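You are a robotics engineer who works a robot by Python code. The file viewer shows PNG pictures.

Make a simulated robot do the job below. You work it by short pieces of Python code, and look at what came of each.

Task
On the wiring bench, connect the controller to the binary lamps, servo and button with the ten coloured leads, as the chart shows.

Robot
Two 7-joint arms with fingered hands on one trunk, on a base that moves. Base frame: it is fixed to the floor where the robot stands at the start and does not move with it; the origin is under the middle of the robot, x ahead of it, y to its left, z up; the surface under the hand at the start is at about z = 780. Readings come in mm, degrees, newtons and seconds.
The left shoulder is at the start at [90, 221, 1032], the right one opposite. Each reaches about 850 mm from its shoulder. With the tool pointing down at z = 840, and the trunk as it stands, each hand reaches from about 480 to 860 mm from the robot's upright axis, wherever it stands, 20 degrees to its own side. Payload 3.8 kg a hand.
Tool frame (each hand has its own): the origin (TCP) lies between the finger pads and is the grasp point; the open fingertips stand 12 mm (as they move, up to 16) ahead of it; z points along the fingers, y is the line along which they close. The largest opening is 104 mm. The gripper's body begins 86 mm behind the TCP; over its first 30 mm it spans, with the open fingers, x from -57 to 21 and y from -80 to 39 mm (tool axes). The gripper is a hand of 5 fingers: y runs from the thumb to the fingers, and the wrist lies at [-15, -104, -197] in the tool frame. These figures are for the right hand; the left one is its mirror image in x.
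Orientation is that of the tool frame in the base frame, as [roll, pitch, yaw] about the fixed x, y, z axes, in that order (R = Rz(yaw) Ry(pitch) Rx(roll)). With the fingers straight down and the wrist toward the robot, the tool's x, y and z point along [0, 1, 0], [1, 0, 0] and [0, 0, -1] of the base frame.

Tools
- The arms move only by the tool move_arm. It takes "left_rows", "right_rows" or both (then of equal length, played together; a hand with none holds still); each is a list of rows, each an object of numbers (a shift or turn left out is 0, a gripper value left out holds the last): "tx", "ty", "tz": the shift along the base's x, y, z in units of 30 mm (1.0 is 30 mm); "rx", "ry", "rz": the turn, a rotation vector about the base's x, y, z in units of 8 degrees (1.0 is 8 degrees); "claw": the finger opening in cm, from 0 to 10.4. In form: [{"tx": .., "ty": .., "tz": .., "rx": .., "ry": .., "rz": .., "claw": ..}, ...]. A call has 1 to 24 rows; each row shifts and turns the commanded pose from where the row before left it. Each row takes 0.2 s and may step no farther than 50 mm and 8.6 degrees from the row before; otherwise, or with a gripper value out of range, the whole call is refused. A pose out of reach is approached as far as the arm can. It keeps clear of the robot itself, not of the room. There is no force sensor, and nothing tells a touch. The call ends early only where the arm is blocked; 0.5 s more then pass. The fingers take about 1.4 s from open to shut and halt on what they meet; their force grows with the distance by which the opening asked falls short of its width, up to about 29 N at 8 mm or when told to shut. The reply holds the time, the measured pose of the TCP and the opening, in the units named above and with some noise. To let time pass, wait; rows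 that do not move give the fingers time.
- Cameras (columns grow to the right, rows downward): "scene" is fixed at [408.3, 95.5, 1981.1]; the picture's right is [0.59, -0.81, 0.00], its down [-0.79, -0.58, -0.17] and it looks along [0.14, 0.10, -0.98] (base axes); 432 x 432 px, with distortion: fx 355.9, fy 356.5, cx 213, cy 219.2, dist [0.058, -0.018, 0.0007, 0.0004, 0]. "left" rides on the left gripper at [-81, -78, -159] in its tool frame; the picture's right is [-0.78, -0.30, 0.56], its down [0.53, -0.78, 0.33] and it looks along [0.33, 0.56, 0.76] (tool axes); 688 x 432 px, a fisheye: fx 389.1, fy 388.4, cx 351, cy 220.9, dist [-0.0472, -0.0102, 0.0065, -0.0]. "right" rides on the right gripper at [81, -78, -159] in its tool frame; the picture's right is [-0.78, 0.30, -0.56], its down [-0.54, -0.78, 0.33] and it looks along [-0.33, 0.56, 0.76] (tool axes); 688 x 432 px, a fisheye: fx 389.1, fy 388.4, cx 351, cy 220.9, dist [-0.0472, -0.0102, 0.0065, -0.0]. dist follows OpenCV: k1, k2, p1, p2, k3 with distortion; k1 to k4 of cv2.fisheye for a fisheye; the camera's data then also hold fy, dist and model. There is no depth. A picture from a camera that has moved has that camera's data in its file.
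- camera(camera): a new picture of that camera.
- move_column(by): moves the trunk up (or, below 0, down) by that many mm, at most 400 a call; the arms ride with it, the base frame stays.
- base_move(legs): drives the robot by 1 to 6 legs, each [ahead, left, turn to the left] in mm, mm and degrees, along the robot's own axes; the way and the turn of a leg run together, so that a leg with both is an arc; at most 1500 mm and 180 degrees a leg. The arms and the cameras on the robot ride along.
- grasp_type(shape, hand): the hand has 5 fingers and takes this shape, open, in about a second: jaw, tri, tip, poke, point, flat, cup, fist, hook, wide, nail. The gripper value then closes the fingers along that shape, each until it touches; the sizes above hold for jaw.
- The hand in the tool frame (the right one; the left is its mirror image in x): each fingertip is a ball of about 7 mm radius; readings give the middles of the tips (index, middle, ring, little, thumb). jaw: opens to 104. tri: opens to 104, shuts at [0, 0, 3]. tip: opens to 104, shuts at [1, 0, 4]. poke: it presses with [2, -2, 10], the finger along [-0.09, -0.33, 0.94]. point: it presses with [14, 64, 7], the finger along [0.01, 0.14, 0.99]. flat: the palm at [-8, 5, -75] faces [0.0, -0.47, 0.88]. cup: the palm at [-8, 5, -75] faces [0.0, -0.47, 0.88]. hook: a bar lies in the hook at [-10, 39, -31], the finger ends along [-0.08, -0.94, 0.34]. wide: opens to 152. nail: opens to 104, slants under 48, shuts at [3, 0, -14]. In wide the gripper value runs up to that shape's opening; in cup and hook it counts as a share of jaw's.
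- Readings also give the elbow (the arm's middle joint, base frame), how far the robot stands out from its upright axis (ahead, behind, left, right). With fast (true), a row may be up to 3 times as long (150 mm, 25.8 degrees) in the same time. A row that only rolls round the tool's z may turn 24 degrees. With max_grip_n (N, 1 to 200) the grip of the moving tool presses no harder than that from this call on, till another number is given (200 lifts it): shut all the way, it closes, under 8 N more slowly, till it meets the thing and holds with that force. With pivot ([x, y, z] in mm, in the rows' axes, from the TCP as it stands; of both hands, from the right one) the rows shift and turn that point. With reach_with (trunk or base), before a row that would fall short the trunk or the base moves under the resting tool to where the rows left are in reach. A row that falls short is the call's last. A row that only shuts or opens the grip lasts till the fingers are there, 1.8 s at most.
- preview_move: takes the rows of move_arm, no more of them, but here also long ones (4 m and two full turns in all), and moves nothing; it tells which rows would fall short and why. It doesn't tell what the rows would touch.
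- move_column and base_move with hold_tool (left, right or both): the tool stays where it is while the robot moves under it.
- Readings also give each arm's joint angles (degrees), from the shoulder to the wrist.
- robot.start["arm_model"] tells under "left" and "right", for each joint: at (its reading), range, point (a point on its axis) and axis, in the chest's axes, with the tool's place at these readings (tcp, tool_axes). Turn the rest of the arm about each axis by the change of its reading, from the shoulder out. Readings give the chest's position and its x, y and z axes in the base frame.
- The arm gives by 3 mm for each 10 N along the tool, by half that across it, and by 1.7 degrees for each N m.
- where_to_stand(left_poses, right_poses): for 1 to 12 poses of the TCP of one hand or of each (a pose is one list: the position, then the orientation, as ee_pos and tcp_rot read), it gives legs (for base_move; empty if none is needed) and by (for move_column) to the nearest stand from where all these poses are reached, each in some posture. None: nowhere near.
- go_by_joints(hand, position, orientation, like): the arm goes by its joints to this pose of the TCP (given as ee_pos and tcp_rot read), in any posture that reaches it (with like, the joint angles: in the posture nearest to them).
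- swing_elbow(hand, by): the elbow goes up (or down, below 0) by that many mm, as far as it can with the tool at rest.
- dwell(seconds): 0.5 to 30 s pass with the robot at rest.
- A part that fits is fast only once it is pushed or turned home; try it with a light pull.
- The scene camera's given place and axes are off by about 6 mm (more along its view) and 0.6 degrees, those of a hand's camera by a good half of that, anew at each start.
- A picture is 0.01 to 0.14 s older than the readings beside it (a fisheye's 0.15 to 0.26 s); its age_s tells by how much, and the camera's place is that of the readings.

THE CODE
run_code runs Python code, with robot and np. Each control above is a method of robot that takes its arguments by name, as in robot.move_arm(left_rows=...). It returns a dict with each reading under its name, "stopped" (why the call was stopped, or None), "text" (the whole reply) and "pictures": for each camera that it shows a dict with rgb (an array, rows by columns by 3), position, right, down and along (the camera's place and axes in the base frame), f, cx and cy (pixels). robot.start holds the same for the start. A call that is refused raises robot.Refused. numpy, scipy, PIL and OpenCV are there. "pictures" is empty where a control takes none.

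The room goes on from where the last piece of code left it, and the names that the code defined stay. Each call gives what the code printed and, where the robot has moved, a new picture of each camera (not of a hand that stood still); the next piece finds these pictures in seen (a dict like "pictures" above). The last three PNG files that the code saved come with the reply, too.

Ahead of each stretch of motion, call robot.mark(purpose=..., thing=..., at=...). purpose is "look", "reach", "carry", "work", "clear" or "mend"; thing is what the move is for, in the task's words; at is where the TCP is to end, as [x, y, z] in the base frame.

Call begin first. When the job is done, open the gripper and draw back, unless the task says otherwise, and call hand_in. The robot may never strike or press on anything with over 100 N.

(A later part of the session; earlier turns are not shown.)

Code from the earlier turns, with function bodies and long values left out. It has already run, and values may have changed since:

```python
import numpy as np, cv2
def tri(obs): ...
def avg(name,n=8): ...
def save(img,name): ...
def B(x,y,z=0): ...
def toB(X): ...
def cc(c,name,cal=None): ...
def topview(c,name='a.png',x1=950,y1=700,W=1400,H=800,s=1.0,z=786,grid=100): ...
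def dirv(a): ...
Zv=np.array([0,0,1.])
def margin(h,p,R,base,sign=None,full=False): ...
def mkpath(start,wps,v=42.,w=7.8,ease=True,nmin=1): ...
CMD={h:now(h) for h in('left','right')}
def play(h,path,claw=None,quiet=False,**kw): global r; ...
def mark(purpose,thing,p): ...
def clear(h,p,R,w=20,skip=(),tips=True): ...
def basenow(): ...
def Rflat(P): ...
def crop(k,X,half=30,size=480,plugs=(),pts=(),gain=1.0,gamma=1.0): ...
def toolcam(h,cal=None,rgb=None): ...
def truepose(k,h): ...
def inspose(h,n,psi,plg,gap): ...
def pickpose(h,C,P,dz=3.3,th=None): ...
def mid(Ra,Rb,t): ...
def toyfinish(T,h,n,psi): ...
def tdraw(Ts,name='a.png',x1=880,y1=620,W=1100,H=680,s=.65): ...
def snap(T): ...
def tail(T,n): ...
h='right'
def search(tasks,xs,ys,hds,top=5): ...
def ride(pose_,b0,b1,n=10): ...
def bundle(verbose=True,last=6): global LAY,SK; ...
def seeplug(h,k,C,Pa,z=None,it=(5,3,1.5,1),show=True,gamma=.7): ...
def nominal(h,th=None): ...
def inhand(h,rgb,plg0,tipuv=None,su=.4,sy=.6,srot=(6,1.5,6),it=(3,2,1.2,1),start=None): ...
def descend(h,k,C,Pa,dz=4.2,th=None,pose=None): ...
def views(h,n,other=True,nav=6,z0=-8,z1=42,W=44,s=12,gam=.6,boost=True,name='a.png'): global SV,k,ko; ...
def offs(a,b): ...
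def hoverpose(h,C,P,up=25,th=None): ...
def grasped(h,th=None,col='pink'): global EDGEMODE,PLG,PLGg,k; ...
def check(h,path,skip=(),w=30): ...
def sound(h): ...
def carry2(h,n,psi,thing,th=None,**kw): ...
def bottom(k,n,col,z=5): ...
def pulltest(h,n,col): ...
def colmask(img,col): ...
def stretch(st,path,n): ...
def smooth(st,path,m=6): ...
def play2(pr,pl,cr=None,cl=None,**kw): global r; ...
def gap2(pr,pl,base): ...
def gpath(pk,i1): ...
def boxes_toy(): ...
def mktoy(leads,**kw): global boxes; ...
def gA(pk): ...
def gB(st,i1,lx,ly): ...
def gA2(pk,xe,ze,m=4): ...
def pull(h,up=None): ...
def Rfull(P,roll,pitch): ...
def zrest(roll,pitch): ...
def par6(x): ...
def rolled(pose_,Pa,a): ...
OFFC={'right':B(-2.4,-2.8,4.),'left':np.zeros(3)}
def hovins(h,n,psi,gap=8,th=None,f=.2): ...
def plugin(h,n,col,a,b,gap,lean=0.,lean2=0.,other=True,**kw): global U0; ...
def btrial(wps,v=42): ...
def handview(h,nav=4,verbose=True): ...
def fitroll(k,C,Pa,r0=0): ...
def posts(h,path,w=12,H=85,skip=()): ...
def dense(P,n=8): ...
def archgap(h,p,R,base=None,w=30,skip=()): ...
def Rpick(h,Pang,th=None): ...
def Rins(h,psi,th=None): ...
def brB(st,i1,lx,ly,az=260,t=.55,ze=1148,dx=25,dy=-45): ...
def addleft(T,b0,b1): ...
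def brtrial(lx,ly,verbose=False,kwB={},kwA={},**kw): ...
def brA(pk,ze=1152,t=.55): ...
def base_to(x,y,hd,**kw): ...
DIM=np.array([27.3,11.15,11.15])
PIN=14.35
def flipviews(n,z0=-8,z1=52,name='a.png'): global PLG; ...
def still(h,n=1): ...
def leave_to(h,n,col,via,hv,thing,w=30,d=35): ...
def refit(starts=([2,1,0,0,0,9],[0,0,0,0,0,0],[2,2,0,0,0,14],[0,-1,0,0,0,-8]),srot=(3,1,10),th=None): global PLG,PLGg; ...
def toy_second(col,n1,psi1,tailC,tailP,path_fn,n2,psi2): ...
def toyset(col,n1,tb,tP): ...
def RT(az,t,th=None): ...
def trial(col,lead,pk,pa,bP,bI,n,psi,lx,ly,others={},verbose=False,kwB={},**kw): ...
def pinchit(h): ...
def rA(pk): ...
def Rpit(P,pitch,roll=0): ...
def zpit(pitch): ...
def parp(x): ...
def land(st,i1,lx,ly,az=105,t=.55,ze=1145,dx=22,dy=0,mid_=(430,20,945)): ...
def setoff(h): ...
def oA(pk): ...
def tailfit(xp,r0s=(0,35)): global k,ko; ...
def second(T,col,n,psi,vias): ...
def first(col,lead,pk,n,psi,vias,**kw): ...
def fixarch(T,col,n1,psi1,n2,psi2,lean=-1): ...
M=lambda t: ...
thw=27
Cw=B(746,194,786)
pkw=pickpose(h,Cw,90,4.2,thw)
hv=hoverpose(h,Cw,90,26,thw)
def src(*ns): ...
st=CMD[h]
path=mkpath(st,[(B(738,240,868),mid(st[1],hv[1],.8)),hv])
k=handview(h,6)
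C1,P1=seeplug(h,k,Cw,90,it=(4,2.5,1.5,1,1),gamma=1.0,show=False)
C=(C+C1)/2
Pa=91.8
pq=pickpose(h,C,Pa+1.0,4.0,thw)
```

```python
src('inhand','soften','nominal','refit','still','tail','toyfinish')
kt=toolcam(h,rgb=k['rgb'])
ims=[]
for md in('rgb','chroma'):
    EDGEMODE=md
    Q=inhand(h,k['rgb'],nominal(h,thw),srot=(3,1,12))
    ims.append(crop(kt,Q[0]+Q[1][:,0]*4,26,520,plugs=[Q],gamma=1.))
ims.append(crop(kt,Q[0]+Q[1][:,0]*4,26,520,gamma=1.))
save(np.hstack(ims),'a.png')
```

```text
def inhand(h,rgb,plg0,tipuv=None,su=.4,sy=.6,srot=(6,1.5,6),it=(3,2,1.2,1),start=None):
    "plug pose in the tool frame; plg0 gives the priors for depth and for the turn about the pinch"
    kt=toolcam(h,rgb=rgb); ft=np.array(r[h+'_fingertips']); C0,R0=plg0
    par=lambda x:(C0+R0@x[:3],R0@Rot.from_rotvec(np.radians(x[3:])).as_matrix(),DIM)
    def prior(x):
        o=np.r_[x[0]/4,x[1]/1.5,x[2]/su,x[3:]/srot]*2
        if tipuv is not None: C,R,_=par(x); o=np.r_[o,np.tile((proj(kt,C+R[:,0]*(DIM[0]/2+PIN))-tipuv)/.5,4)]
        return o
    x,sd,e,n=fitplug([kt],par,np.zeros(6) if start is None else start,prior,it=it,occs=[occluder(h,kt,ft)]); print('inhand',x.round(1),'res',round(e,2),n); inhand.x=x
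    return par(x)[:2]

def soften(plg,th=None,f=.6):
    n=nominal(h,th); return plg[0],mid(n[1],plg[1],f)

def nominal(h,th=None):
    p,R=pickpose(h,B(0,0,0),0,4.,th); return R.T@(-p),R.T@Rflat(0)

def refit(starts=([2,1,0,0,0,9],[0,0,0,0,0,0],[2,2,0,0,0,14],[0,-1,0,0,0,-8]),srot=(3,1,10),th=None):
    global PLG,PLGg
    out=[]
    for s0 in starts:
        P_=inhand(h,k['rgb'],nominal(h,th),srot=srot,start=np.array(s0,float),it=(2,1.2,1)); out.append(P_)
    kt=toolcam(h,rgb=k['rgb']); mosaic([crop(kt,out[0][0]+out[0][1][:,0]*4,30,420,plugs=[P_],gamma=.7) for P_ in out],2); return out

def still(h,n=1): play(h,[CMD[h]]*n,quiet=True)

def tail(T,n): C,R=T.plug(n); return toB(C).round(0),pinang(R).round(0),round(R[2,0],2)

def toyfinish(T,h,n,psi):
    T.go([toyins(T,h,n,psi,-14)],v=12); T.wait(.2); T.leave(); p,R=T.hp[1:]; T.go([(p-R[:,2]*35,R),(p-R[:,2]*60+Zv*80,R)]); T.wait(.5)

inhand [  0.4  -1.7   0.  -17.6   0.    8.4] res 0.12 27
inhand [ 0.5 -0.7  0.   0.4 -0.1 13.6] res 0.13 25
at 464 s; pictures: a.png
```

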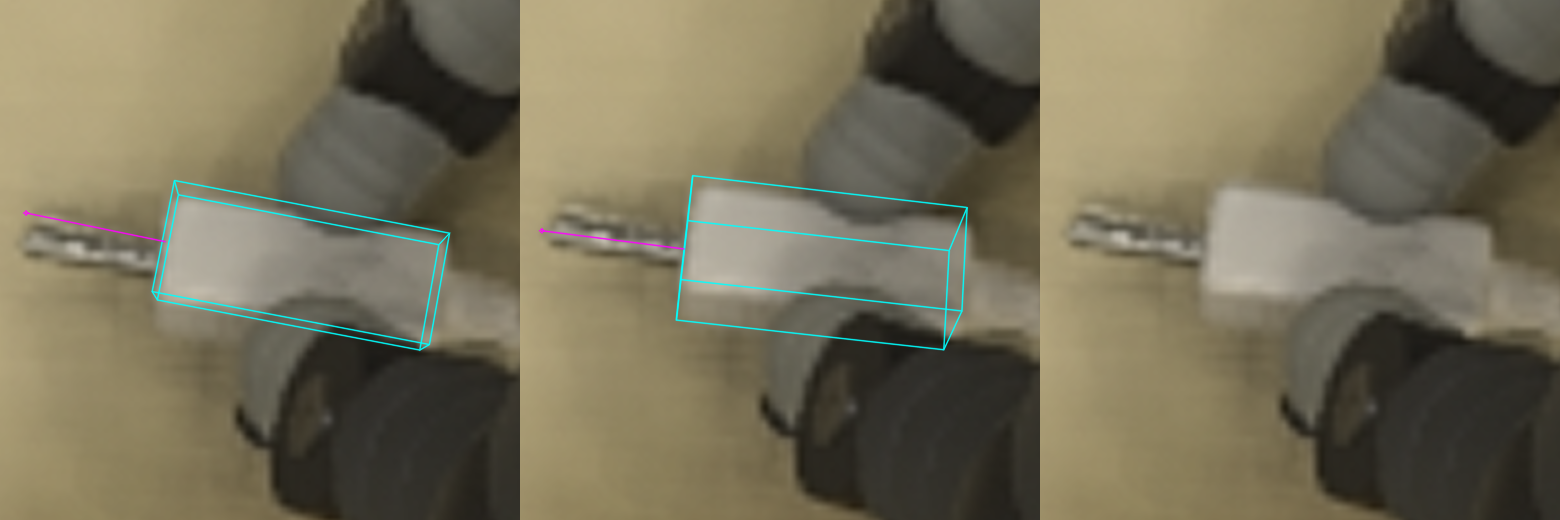

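```python
EDGEMODE='chroma'; PLG=PLGg=inhand(h,k['rgb'],nominal(h,thw),srot=(3,1,6))
TH=27
def wA(pk):
    a=mkpath(pk,[(pk[0]+B(0,6,50),pk[1]),(B(748,225,1000),RT(95,.3)),(B(725,285,1135),RT(115,.5)),(B(490,340,1155),RT(125,.55))],v=44,ease=False)
    return [(pk[0]+Zv*12,pk[1])]+a[:8]+smooth(a[7],a[8:],5)
pk=CMD[h]; pa=wA(pk); bP=basenow()
print(len(pa),check(h,pa,w=12))
print([(int(margin(h,p,R,bP,-1))) for p,R in pa]); print([clear(h,p,R,12)[0] for p,R in pa[:5]])
def wtrial(bI,lx,ly,kwB,EI=.85e-4,psi=130,verbose=False,**kw):
    rr=ride(pa[-1],bP,bI,n=11); i1=hovins(h,'bOUT',psi,9,thw); pb=land(rr[-1],i1,lx,ly,**kwB)
    T=mktoy({'white':(745.5,193.2,91.7)},EI=EI,k0=1.1,**kw); T.wait(.3); T.grab('whiteA',h,*pk); tr=[]
    for x in pa+[pa[-1]]*3+rr+[rr[-1]]*3+pb: T.run([x]); tr.append(tail(T,'whiteB')[0])
    if verbose:
        print(np.array(tr[4::2]).astype(int).tolist()); L0=CMD['left']; L1=ride(CMD['left'],basenow(),bI)[-1]
        print('m',[int(margin(h,p,R,bI,-1)) for p,R in pb[::2]],toB(rr[-1][0]).round(),'gap',min(gap2(pa,[L0],bP)),min(gap2(pb,[L1],bI)),'posts',posts(h,pb),'arch',min(archgap(h,p,R,bI)[0] for p,R in pb[-10:]),'left',toB(L1[0]).round())
    toyfinish(T,h,'bOUT',psi); print((bI,lx,ly,kwB,EI),len(pa),len(pb),tail(T,'whiteB')); return T
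T=wtrial((-215,380,-3),275,325,dict(az=120,dy=-12,mid_=(440,-60,945)),verbose=True)
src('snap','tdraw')
```

```text
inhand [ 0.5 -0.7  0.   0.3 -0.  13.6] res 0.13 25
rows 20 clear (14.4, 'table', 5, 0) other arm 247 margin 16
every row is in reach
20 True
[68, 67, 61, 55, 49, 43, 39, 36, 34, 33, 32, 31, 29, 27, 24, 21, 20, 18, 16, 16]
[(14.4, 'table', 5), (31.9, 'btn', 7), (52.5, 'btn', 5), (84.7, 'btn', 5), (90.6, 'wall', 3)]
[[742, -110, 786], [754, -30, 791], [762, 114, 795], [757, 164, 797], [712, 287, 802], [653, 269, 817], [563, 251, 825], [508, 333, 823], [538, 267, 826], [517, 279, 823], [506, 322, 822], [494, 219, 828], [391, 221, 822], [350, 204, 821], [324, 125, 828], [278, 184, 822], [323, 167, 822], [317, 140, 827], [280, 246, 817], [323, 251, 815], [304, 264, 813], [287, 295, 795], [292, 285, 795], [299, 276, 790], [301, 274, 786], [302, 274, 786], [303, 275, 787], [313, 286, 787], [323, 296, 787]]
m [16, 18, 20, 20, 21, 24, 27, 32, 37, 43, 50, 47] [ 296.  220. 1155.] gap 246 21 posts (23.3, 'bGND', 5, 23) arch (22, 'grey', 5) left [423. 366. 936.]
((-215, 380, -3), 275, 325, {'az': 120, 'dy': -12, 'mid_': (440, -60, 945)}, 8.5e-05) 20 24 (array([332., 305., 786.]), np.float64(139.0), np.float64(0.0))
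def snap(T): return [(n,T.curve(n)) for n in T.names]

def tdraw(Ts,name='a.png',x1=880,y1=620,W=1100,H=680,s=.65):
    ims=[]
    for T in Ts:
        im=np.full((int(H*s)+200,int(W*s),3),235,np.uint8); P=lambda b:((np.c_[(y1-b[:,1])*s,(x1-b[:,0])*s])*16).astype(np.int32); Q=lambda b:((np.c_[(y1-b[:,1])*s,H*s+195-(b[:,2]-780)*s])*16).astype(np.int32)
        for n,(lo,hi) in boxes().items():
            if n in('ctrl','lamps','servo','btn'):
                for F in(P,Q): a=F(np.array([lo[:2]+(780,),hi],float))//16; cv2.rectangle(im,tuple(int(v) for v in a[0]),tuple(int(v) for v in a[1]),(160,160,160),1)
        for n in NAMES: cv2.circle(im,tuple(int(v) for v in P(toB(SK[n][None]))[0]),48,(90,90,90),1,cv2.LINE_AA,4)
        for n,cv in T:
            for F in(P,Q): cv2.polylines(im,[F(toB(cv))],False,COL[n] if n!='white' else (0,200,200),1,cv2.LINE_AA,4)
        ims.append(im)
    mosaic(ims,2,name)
at 464 s; pictures: scene
```

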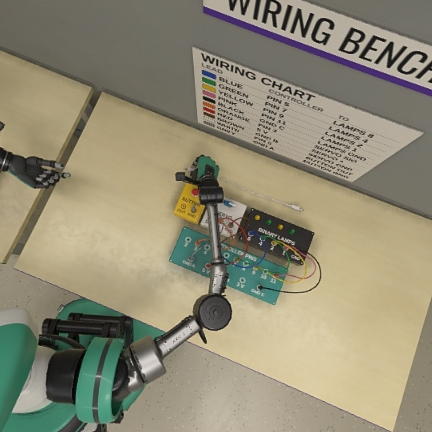

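```python
nom36=nominal(h,36)
tasks={'bOUT':(h,hovins(h,'bOUT',130,-14,thw)),'tail':(h,pickpose(h,B(345,270,786),150,4.,36)),'tail2':(h,pickpose(h,B(330,300,786),135,4.,36))}
TH=36; tasks['pin2']=(h,inspose(h,'2',130,nom36,-14)); TH=27
tasks['hi']=(h,(B(275,325,1145),RT(120,.55)))
search(tasks,[-260,-230,-200,-170],[360,390,420,450],[-12,-6,0,6],top=14)
for pe,az in ((B(490,340,1155),125),(B(475,385,1155),128),(B(460,430,1155),130),(B(460,430,1155),140),(B(500,430,1155),138),(B(500,400,1155),138)):
    print(toB(pe),az,int(margin(h,pe,RT(az,.55),bP,-1)),gap2([(pe,RT(az,.55))],[CMD['left']],bP))
```

```text
['bOUT', 'tail', 'tail2', 'pin2', 'hi']
(25, (-260, 420, -6), [31, 27, 45, 59, 25])
(25, (-230, 420, -12), [27, 30, 46, 54, 25])
(25, (-230, 450, -12), [30, 27, 45, 56, 25])
(24, (-260, 390, -6), [27, 30, 49, 56, 24])
(24, (-260, 420, 0), [46, 32, 46, 62, 24])
(24, (-230, 450, -6), [44, 31, 46, 61, 24])
(24, (-200, 390, -12), [32, 37, 51, 56, 24])
(24, (-200, 420, -12), [36, 35, 48, 58, 24])
(23, (-260, 360, 0), [39, 36, 51, 62, 23])
(23, (-260, 390, 0), [43, 34, 50, 62, 23])
(23, (-260, 450, 0), [48, 30, 45, 63, 23])
(23, (-230, 390, -12), [23, 33, 48, 50, 25])
(23, (-230, 420, -6), [41, 34, 47, 60, 23])
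(23, (-200, 360, -12), [28, 38, 50, 52, 23])
[ 490.  340. 1155.] 125 16 [249]
[ 475.  385. 1155.] 128 17 [226]
[ 460.  430. 1155.] 130 19 [211]
[ 460.  430. 1155.] 140 21 [211]
[ 500.  430. 1155.] 138 23 [199]
[ 500.  400. 1155.] 138 22 [212]
at 464 s; pictures: none, as the robot has not moved
```

```python
def wA(pk):
    a=mkpath(pk,[(pk[0]+B(0,6,50),pk[1]),(B(748,225,1000),RT(95,.3)),(B(725,295,1135),RT(115,.5)),(B(495,400,1155),RT(135,.55))],v=44,ease=False)
    return [(pk[0]+Zv*12,pk[1])]+a[:8]+smooth(a[7],a[8:],5)
pa=wA(pk); print(len(pa),[(int(margin(h,p,R,bP,-1))) for p,R in pa])
Ts=[]
for bI,lx,ly in (((-215,410,-4),280,315),((-215,410,-4),290,300),((-215,400,-2),290,310)):
    Ts.append(snap(wtrial(bI,lx,ly,dict(az=120,dy=-12,mid_=(440,-55,945)),verbose=True)))
    wtrial(bI,lx,ly,dict(az=120,dy=-12,mid_=(440,-55,945)),EI=1.1e-4)
tdraw(Ts)
```

```text
20 [68, 67, 61, 54, 48, 42, 38, 36, 33, 33, 32, 31, 29, 28, 26, 25, 23, 22, 22, 22]
[[742, -107, 786], [754, -23, 792], [762, 133, 797], [756, 188, 797], [713, 303, 804], [660, 309, 818], [575, 315, 823], [522, 390, 822], [551, 339, 825], [530, 347, 823], [521, 381, 822], [513, 299, 827], [418, 291, 822], [382, 275, 822], [357, 213, 826], [311, 253, 822], [358, 244, 823], [346, 222, 823], [289, 280, 815], [325, 253, 814], [314, 251, 796], [310, 252, 795], [315, 239, 791], [323, 237, 786], [323, 237, 786], [323, 237, 786], [331, 248, 786], [340, 259, 786]]
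m [22, 21, 21, 22, 25, 28, 31, 35, 44, 54, 49] [ 320.  295. 1155.] gap 212 40 posts (23.3, 'bGND', 5, 21) arch (22, 'grey', 5) left [423. 385. 936.]
((-215, 410, -4), 280, 315, {'az': 120, 'dy': -12, 'mid_': (440, -55, 945)}, 8.5e-05) 20 22 (array([340., 259., 786.]), np.float64(137.0), np.float64(0.0))
((-215, 410, -4), 280, 315, {'az': 120, 'dy': -12, 'mid_': (440, -55, 945)}, 0.00011) 20 22 (array([354., 250., 786.]), np.float64(132.0), np.float64(0.0))
[[742, -107, 786], [754, -23, 792], [762, 133, 797], [756, 188, 797], [713, 303, 804], [660, 309, 818], [575, 315, 823], [522, 390, 822], [551, 339, 825], [530, 347, 823], [521, 381, 822], [513, 299, 827], [418, 291, 822], [382, 275, 822], [357, 213, 826], [311, 253, 822], [358, 244, 823], [347, 220, 823], [297, 268, 815], [336, 237, 814], [324, 237, 796], [320, 238, 795], [325, 225, 791], [332, 223, 786], [332, 223, 786], [332, 222, 786], [340, 233, 786], [345, 240, 788]]
m [22, 21, 23, 24, 26, 29, 32, 34, 43, 54, 49] [ 320.  295. 1155.] gap 212 53 posts (23.3, 'bGND', 5, 21) arch (22, 'grey', 5) left [423. 385. 936.]
((-215, 410, -4), 290, 300, {'az': 120, 'dy': -12, 'mid_': (440, -55, 945)}, 8.5e-05) 20 22 (array([348., 245., 786.]), np.float64(138.0), np.float64(0.0))
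((-215, 410, -4), 290, 300, {'az': 120, 'dy': -12, 'mid_': (440, -55, 945)}, 0.00011) 20 22 (array([362., 236., 786.]), np.float64(137.0), np.float64(0.0))
[[742, -107, 786], [754, -23, 792], [762, 133, 797], [756, 188, 797], [713, 303, 804], [660, 309, 818], [575, 315, 823], [522, 390, 822], [551, 339, 825], [530, 347, 823], [521, 381, 822], [512, 302, 827], [419, 297, 822], [386, 283, 822], [363, 223, 826], [317, 263, 822], [364, 253, 823], [352, 231, 823], [298, 277, 815], [335, 247, 814], [324, 248, 796], [321, 248, 795], [326, 236, 791], [332, 234, 786], [332, 234, 786], [332, 233, 786], [341, 244, 786], [349, 254, 786]]
m [22, 21, 21, 22, 25, 28, 31, 34, 43, 53, 52] [ 324.  303. 1155.] gap 212 55 posts (23.3, 'bGND', 5, 21) arch (22, 'grey', 5) left [423. 397. 936.]
((-215, 400, -2), 290, 310, {'az': 120, 'dy': -12, 'mid_': (440, -55, 945)}, 8.5e-05) 20 22 (array([350., 255., 786.]), np.float64(135.0), np.float64(0.0))
((-215, 400, -2), 290, 310, {'az': 120, 'dy': -12, 'mid_': (440, -55, 945)}, 0.00011) 20 22 (array([364., 246., 786.]), np.float64(131.0), np.float64(0.0))
at 464 s; pictures: a.png
```

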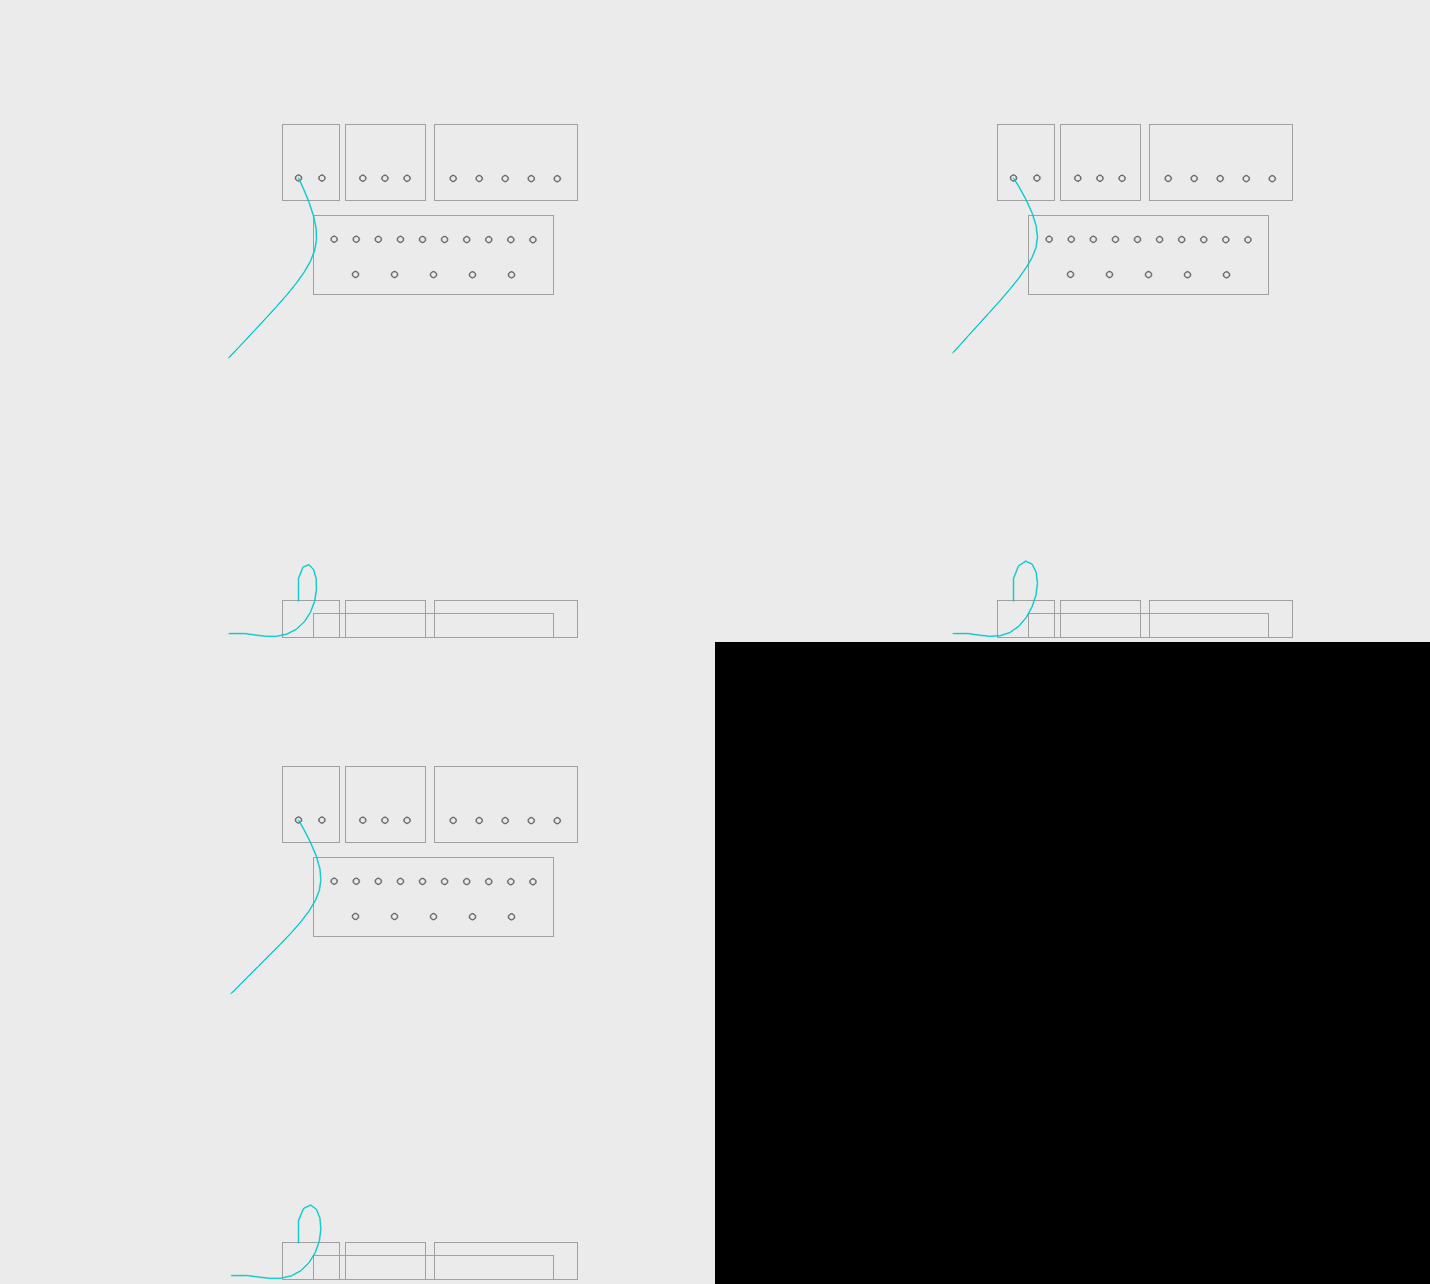

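```python
bI=(-215,405,-3); L1=ride(CMD['left'],basenow(),bI)[-1]
for x_,y_,P_ in((345,265,135),(330,310,140),(370,290,150),(330,300,120)):
    q=hoverpose(h,B(x_,y_,786),P_,26,36); print(x_,y_,P_,gap2([q],[L1],bI),int(margin(h,*q,bI,-1)))
assert check(h,pa,w=12)
mark('carry','white lead, to socket BUTTON OUT',hovins(h,'bOUT',130,9,thw)[0])
ok=play(h,pa)
```

```text
345 265 135 [118] 47
330 310 140 [77] 46
370 290 150 [79] 34
330 300 120 [102] 44
rows 20 clear (14.4, 'table', 5, 0) other arm 213 margin 22
every row is in reach
t 468.7 stopped None | right tcpB [ 493.7  399.1 1154.4] -cmd [-1.3 -0.9 -0.6] [ 0.24  0.12 -0.2 ] read-cam [ 2.9 -0.9  1.4] open 11.7 idx [1.3 9.1 3.6] th [ -0.9 -10.3   2.1] 
  q [132.9, 27.0, -68.2, 90.5, 75.4, -104.1, 24.7] elbow [ 373.   94. 1163.] chest z 1042.7
at 469 s; pictures: scene, right
```

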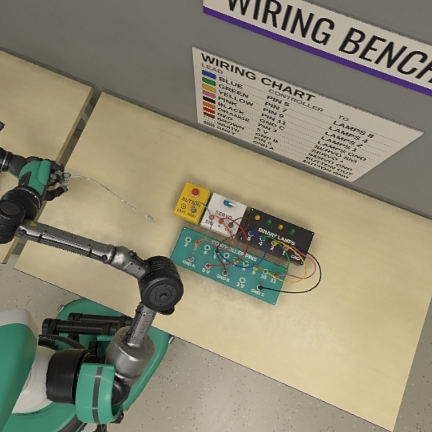

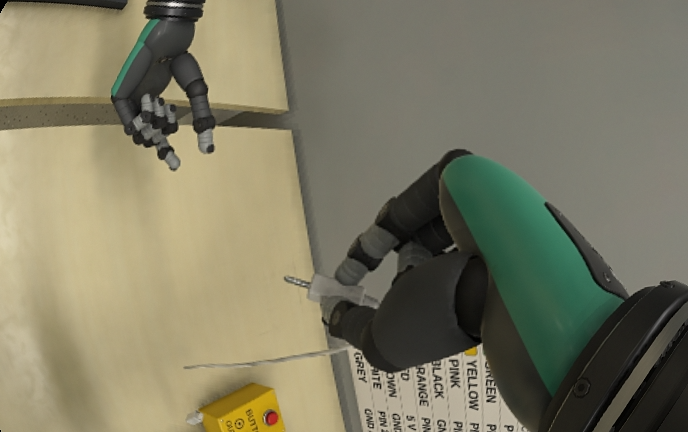

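```python
base_to(*bI)
print(basenow(),toB(CMD[h][0]))
k=handview(h,6); kt=toolcam(h,rgb=k['rgb'])
ims=[];Qs=[]
for md in('rgb','chroma'):
    EDGEMODE=md
    Q=inhand(h,k['rgb'],nominal(h,thw),srot=(3,1,8)); Qs.append(Q)
    ims.append(crop(kt,Q[0]+Q[1][:,0]*4,26,520,plugs=[Q],gamma=1.))
ims.append(crop(kt,Q[0]+Q[1][:,0]*4,26,520,gamma=1.))
save(np.hstack(ims),'a.png')
topview(avg('scene',6),'b.png',x1=850,y1=620,W=1000,H=680,s=1.0)
```

```text
base [-216.4  403.1   -2.9] None 473.1
(np.float64(-216.39172032905336), np.float64(403.10567271254416), -2.8999999999999986) [ 322.59612836  298.10354976 1154.8374142 ]
rings 4 [ 0.35  0.01  0.1   0.02  0.13 -0.01]
inhand [ 0.1  0.2 -0.  -2.7  0.   4. ] res 0.3 31
inhand [ 0.  -0.1  0.   0.9 -0.1  3.5] res 0.22 23
at 476 s; pictures: scene, right, left, a.png, b.png
```

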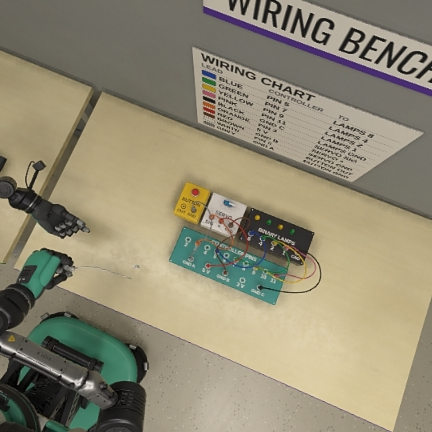

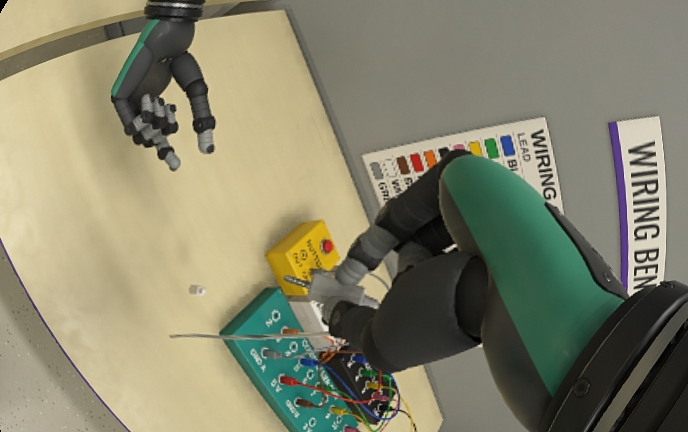

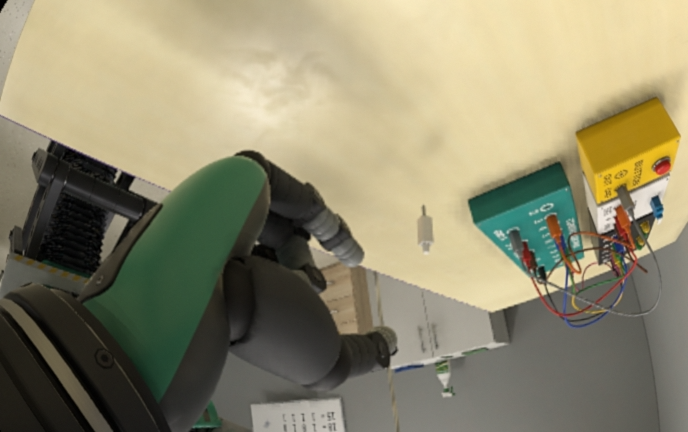

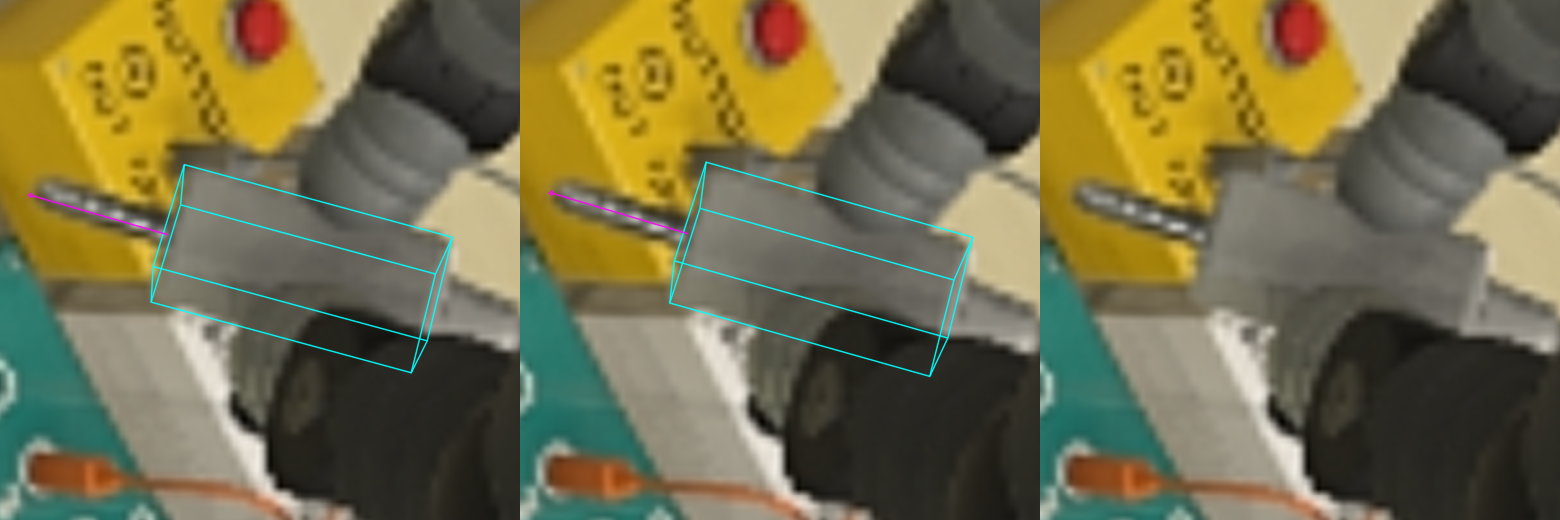

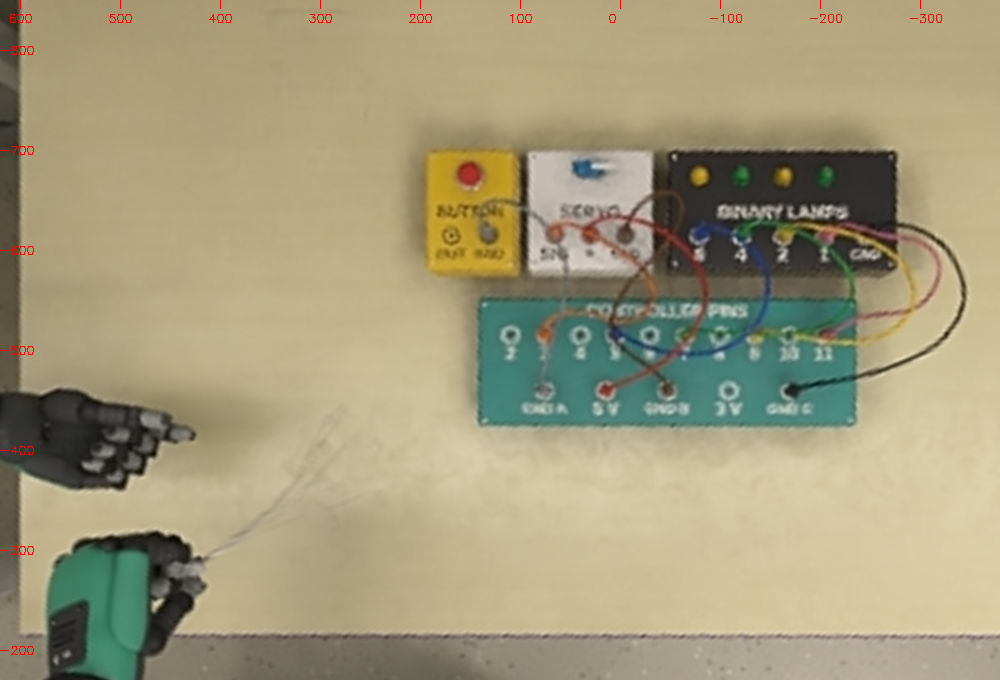

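```python
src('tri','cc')
PLG=PLGg=Qs[1]
ks=cc(seen['scene'],'scene') if 'scene' in seen else None
print(toB(tri([cc(seen['scene'],'scene'),cc(seen['left'],'left'),cc(seen['right'],'right')],[(137,267),(424,232),(197,290)])[0]) if True else 0)
```

```text
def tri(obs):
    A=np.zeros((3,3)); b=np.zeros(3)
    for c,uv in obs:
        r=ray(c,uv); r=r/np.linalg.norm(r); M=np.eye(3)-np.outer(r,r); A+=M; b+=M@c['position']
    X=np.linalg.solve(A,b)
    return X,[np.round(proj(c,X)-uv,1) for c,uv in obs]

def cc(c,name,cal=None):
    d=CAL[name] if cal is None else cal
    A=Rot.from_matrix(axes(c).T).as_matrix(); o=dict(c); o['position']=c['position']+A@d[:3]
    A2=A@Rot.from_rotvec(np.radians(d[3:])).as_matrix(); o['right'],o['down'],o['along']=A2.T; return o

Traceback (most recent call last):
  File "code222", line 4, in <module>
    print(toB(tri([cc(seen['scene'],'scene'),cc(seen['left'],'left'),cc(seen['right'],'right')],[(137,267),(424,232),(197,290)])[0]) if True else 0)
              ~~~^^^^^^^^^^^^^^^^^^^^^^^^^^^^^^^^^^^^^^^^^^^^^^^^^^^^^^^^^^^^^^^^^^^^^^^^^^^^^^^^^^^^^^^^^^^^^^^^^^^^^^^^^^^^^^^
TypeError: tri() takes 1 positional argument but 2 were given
at 476 s; pictures: none, as the robot has not moved
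```

```python
X,e=tri([(cc(seen['scene'],'scene'),np.array((137.,267))),(seen['left'],np.array((424.,232))),(seen['right'],np.array((197.,290)))]); print(toB(X).round(),e)
i1=hovins(h,'bOUT',130,9,thw,f=.4)
pb=land(CMD[h],i1,280,325,az=120,dy=-12,mid_=(440,-55,945))
print([toB(p).round().astype(int).tolist() for p,R in pb]); print(check(h,pb,w=12),posts(h,pb))
ims=[robot.camera(camera='left')['pictures']['left']['rgb'][130:330,340:520] for i in range(6)]
save(np.hstack(ims),'a.png')
```

```text
[391. 225. 843.] [array([ 0.5, -7.3]), array([-8.7,  3.7]), array([-3.6, 12.4])]
[[318, 301, 1154], [310, 306, 1152], [301, 312, 1150], [293, 317, 1148], [284, 322, 1146], [280, 325, 1145], [283, 323, 1138], [288, 321, 1128], [293, 318, 1115], [302, 313, 1095], [308, 310, 1077], [324, 303, 1042], [347, 295, 1012], [376, 288, 987], [407, 280, 965], [439, 270, 945], [471, 255, 930], [503, 236, 917], [534, 215, 906], [564, 194, 894], [594, 173, 882], [603, 166, 878]]
rows 22 clear (17.3, 'plugbGND', 5, 21) other arm 37 margin 22
every row is in reach
True (23.6, 'bGND', 5, 21)
at 479 s; pictures: scene, a.png
```

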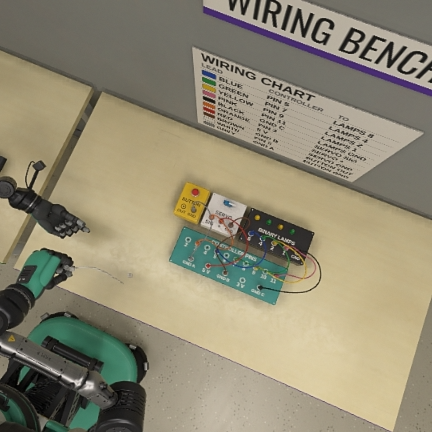

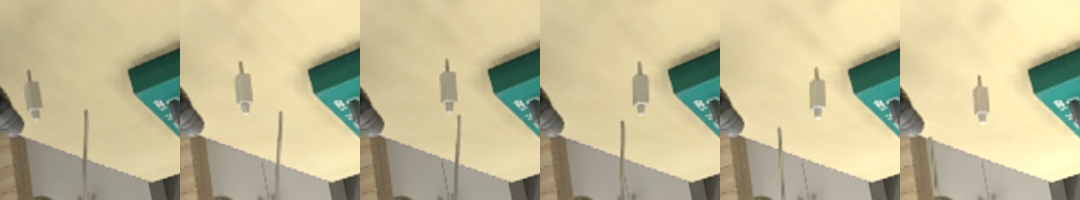

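```python
pb=land(CMD[h],i1,270,328,az=120,dy=-12,mid_=(440,-60,945))
assert check(h,pb,w=12)
mark('carry','white lead, to socket BUTTON OUT',i1[0])
ok=play(h,pb+[pb[-1]])
setoff(h); print(toB(OFFC[h]).round(1)); views(h,'bOUT')
```

```text
rows 23 clear (17.3, 'plugbGND', 5, 22) other arm 40 margin 22
every row is in reach
t 486.6 stopped None | right tcpB [601.8 166.6 876.5] -cmd [-1.4  0.3 -1.5] [ 0.2  -0.02 -0.03] read-cam [3.2 1.7 1.1] open 11.8 idx [1.3 9.1 3.6] th [  1.4 -11.2   2.2] 
  q [106.1, 26.4, -99.4, 65.6, 23.7, -45.3, 10.3] elbow [ 135.   60. 1024.] chest z 1043.4
[-0.3  0.9 -1.1]
rings 0 [0. 0. 0. 0. 0. 0.]
rings 2 [-0.65 -0.39  1.55 -0.05 -0.09 -0.12]
right dirs [array([-0.46, -0.89]), array([-0.98, -0.21])] true-cmd [-0.9  0.6 -1.3]
at 487 s; pictures: scene, right, a.png
```

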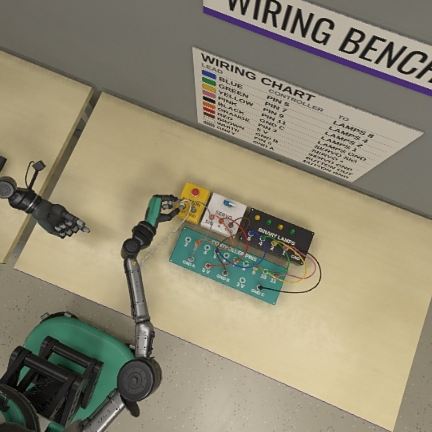

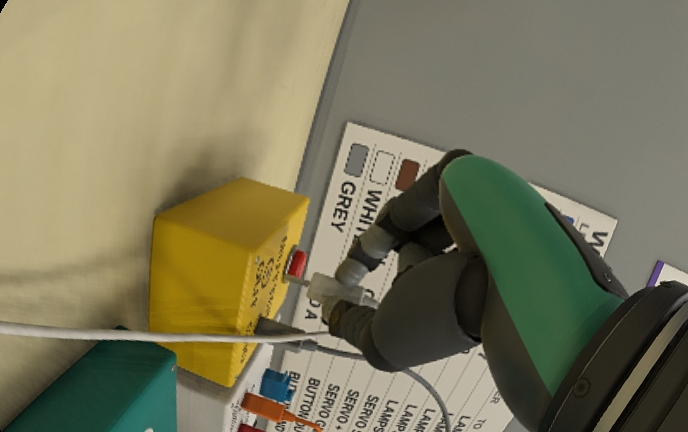

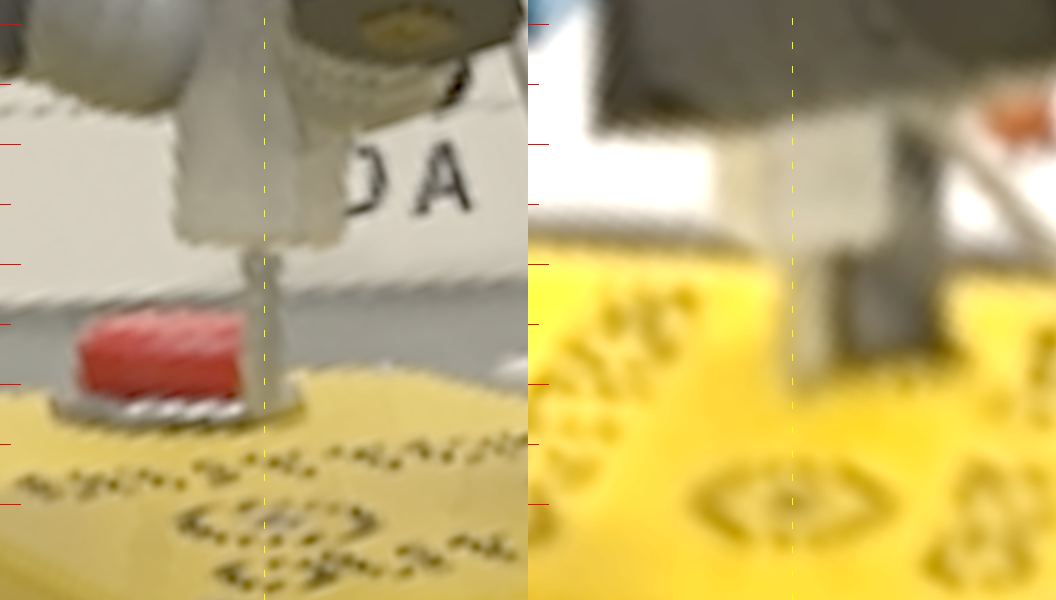

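```python
views(h,'bOUT',nav=12,z0=-8,z1=42,W=44,s=12,gam=1.0,boost=False)
kt=toolcam(h,rgb=k['rgb']); EDGEMODE='rgb'
Q=inhand(h,k['rgb'],nominal(h,thw),srot=(3,1,8)); p,R=truepose(k,h); print('axis',toB(R@Q[1][:,0]).round(3),'tip',(toB(p+R@(Q[0]+Q[1][:,0]*(DIM[0]/2+PIN)))-toB(SK['bOUT'])).round(1))
save(crop(kt,Q[0]+Q[1][:,0]*14,34,700,plugs=[Q],gamma=.8),'b.png')
```

```text
rings 0 [0. 0. 0. 0. 0. 0.]
rings 2 [-0.65 -0.39  1.58 -0.06 -0.09 -0.12]
right dirs [array([-0.46, -0.89]), array([-0.98, -0.21])] true-cmd [-0.9  0.6 -1.3]
inhand [ 0.3 -0.   0.  13.1 -0.1  0.4] res 0.16 32
axis [ 0.013  0.014 -1.   ] tip [-0.5  1.   7.4]
at 487 s; pictures: a.png, b.png
```

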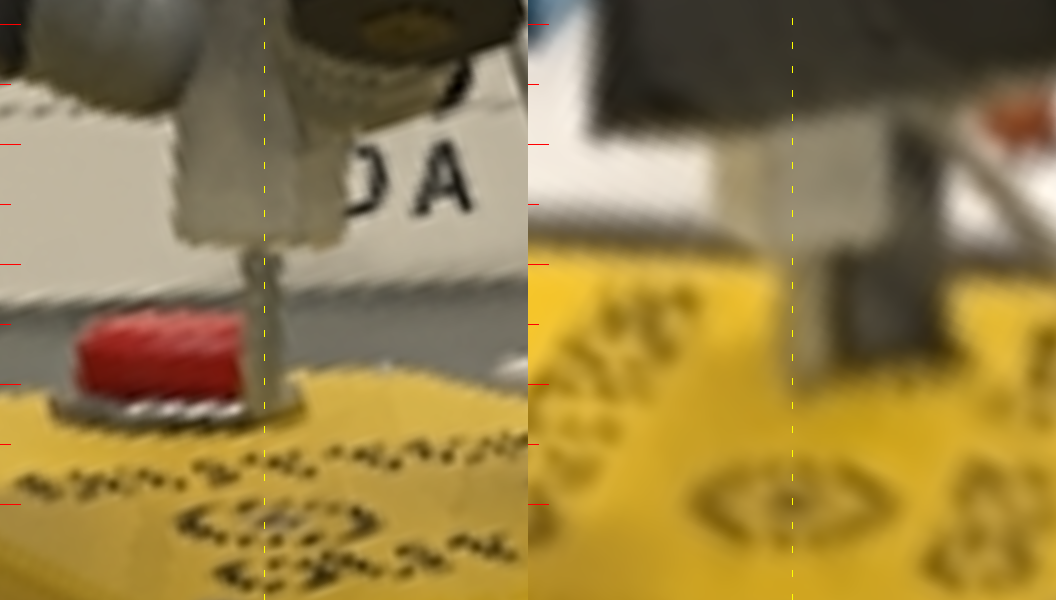

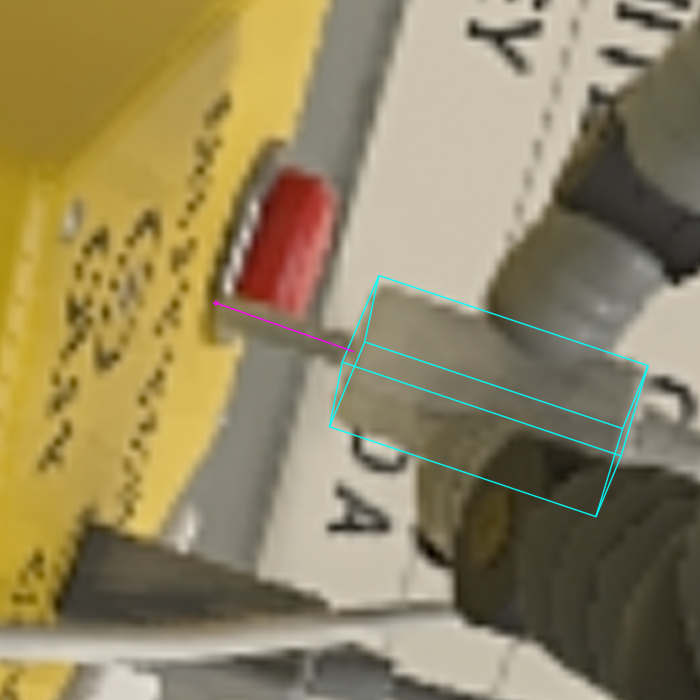

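```python
d=-offs(-1.1,.8); print(toB(d).round(2)); p,R=CMD[h]
mark('work','white lead, plug into socket BUTTON OUT',p+d-Zv*23)
play(h,[(p+d*.5-Zv*3,R),(p+d-Zv*5.8,R),(p+d-Zv*6.5,R),(p+d-Zv*6.5,R)])
views(h,'bOUT',nav=10,z0=-8,z1=42,W=44,s=12,gam=1.0,boost=False)
```

```text
[ 1.22 -1.88 -0.  ]
t 487.7 stopped None | right tcpB [606.8 164.5 872.1] -cmd [2.4 0.2 0.6] [ 0.13 -0.12  0.06] read-cam [-0.7 -0.8  1.6] open 11.8 idx [1.3 9.1 3.6] th [  1.4 -11.2   2.2] 
  q [105.4, 26.2, -99.3, 64.5, 23.2, -44.5, 10.5] elbow [ 134.   62. 1026.] chest z 1043.4
rings 0 [0. 0. 0. 0. 0. 0.]
rings 2 [-0.52 -0.49  2.13 -0.04 -0.07 -0.14]
right dirs [array([-0.46, -0.89]), array([-0.98, -0.21])] true-cmd [ 1.   0.5 -0.2]
at 488 s; pictures: scene, right, a.png
```

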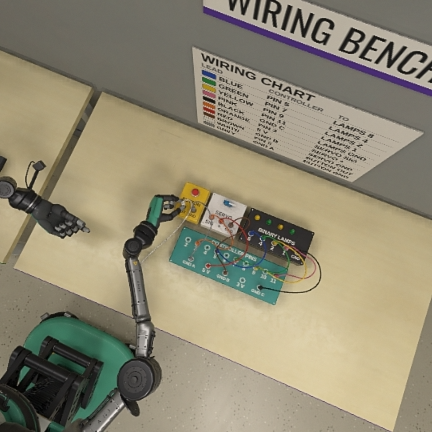

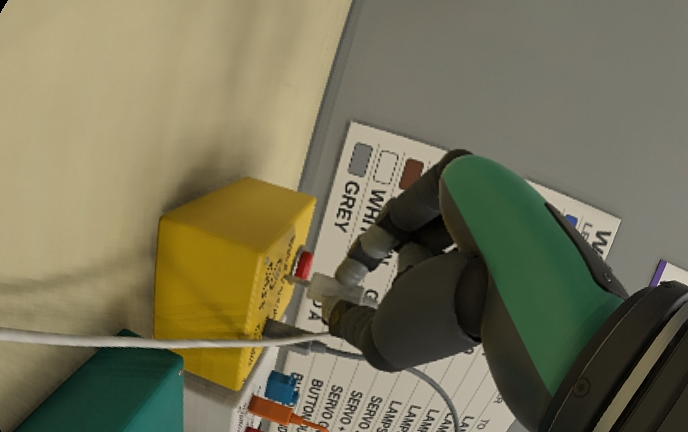

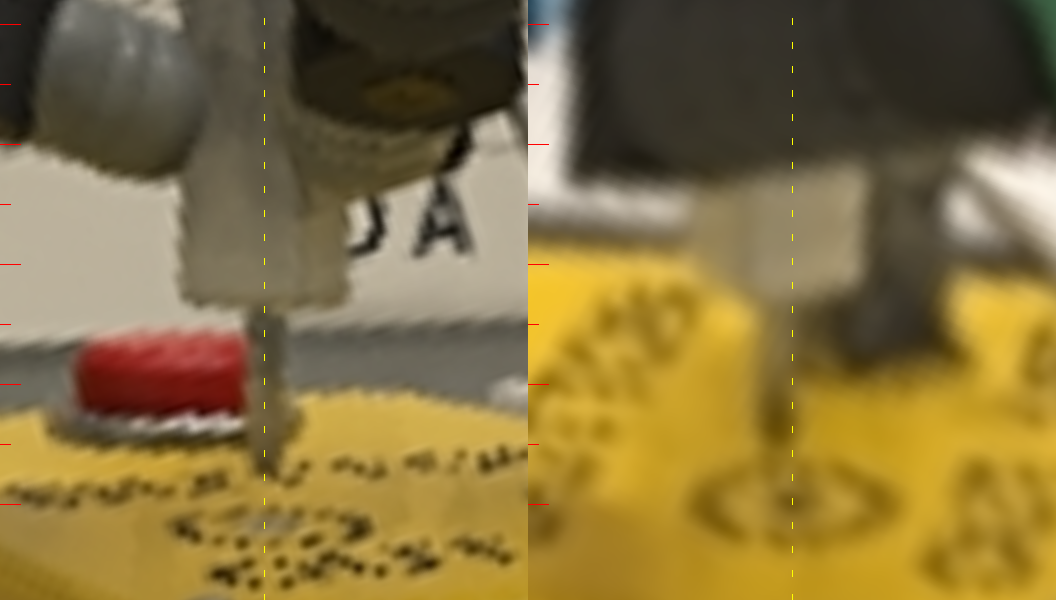

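```python
d=-offs(-.3,-1.45)*.8; U0=(truepose(k,h)[0]-CMD[h][0])[2]
p,R=CMD[h]
play(h,[(p+d-Zv*1.2,R),(p+d-Zv*2.8,R),(p+d-Zv*5.5,R),(p+d-Zv*8.4,R),(p+d-Zv*8.4,R)])
views(h,'bOUT',nav=10,z0=-8,z1=42,W=44,s=12,gam=1.0,boost=False)
```

```text
t 488.7 stopped None | right tcpB [603.2 165.4 863.6] -cmd [0.1 0.7 0.4] [ 0.19 -0.1   0.05] read-cam [1.9 1.7 1.5] open 11.8 idx [1.3 9.1 3.6] th [ -0.3 -10.9   1.7] 
  q [105.7, 26.2, -101.3, 65.2, 22.4, -44.4, 13.0] elbow [ 134.   62. 1026.] chest z 1043.5
rings 0 [0. 0. 0. 0. 0. 0.]
rings 0 [0. 0. 0. 0. 0. 0.]
right dirs [array([-0.46, -0.89]), array([-0.98, -0.21])] true-cmd [-0.1  0.8 -0.3]
at 489 s; pictures: scene, right, a.png
```

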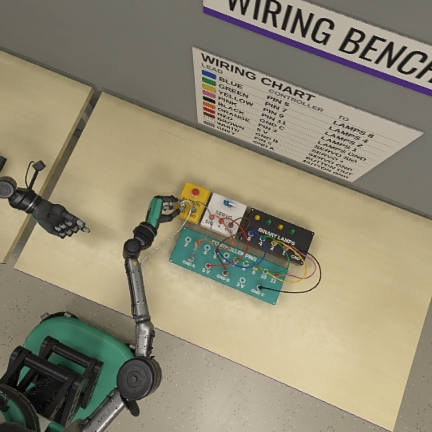

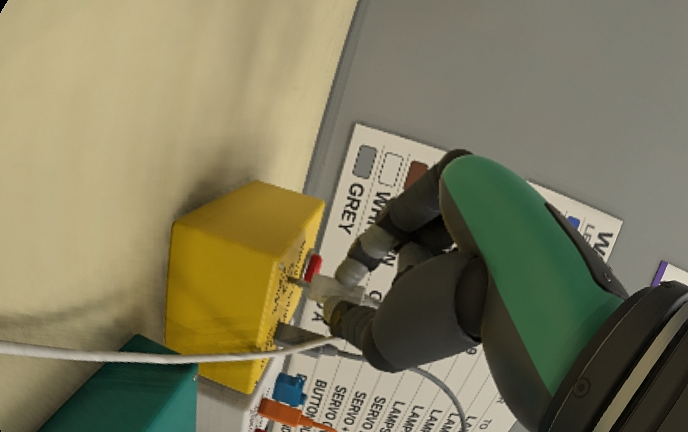

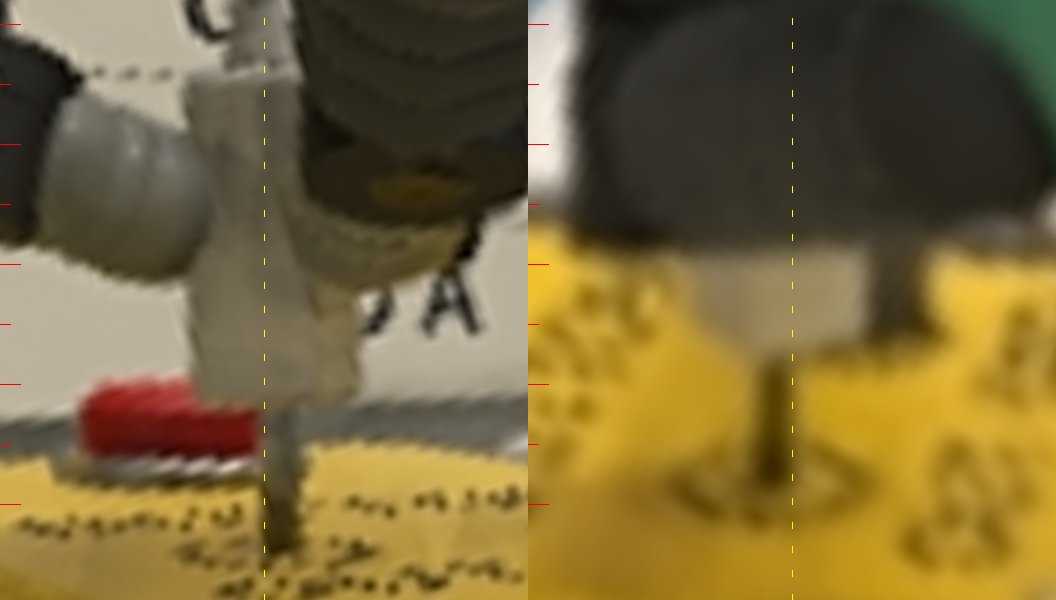

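```python
def presspath(h,dist,over=9.2,rad=1.5,n=15,comp=3.6,caz=252,b=np.zeros(3)):
    p,R=CMD[h]; return [(p+b*min(1,4*i/n)+dirv(caz+45*i)*rad*min(1,i/3)*(i<n)+dirv(caz)*comp*np.clip((i/n-.2)/.55,0,1)-Zv*(dist+over)*i/n,R) for i in range(1,n+1)]
pp=presspath(h,11.8); play(h,pp[:3]+[pp[2]])
views(h,'bOUT',nav=10,z0=-8,z1=42,W=44,s=12,gam=1.0,boost=False)
```

```text
t 489.8 stopped None | right tcpB [603.7 166.  858. ] -cmd [-0.9  0.6 -0.9] [ 0.18 -0.09 -0.14] read-cam [2.1 0.5 3.2] open 11.8 idx [1.3 9.1 3.6] th [ -0.3 -10.9   1.7] 
  q [105.1, 25.6, -101.2, 64.1, 22.0, -43.9, 13.2] elbow [ 134.   65. 1024.] chest z 1044.3
rings 0 [0. 0. 0. 0. 0. 0.]
rings 0 [0. 0. 0. 0. 0. 0.]
right dirs [array([-0.46, -0.89]), array([-0.98, -0.21])] true-cmd [-0.6  0.7 -1. ]
at 490 s; pictures: scene, right, a.png
```

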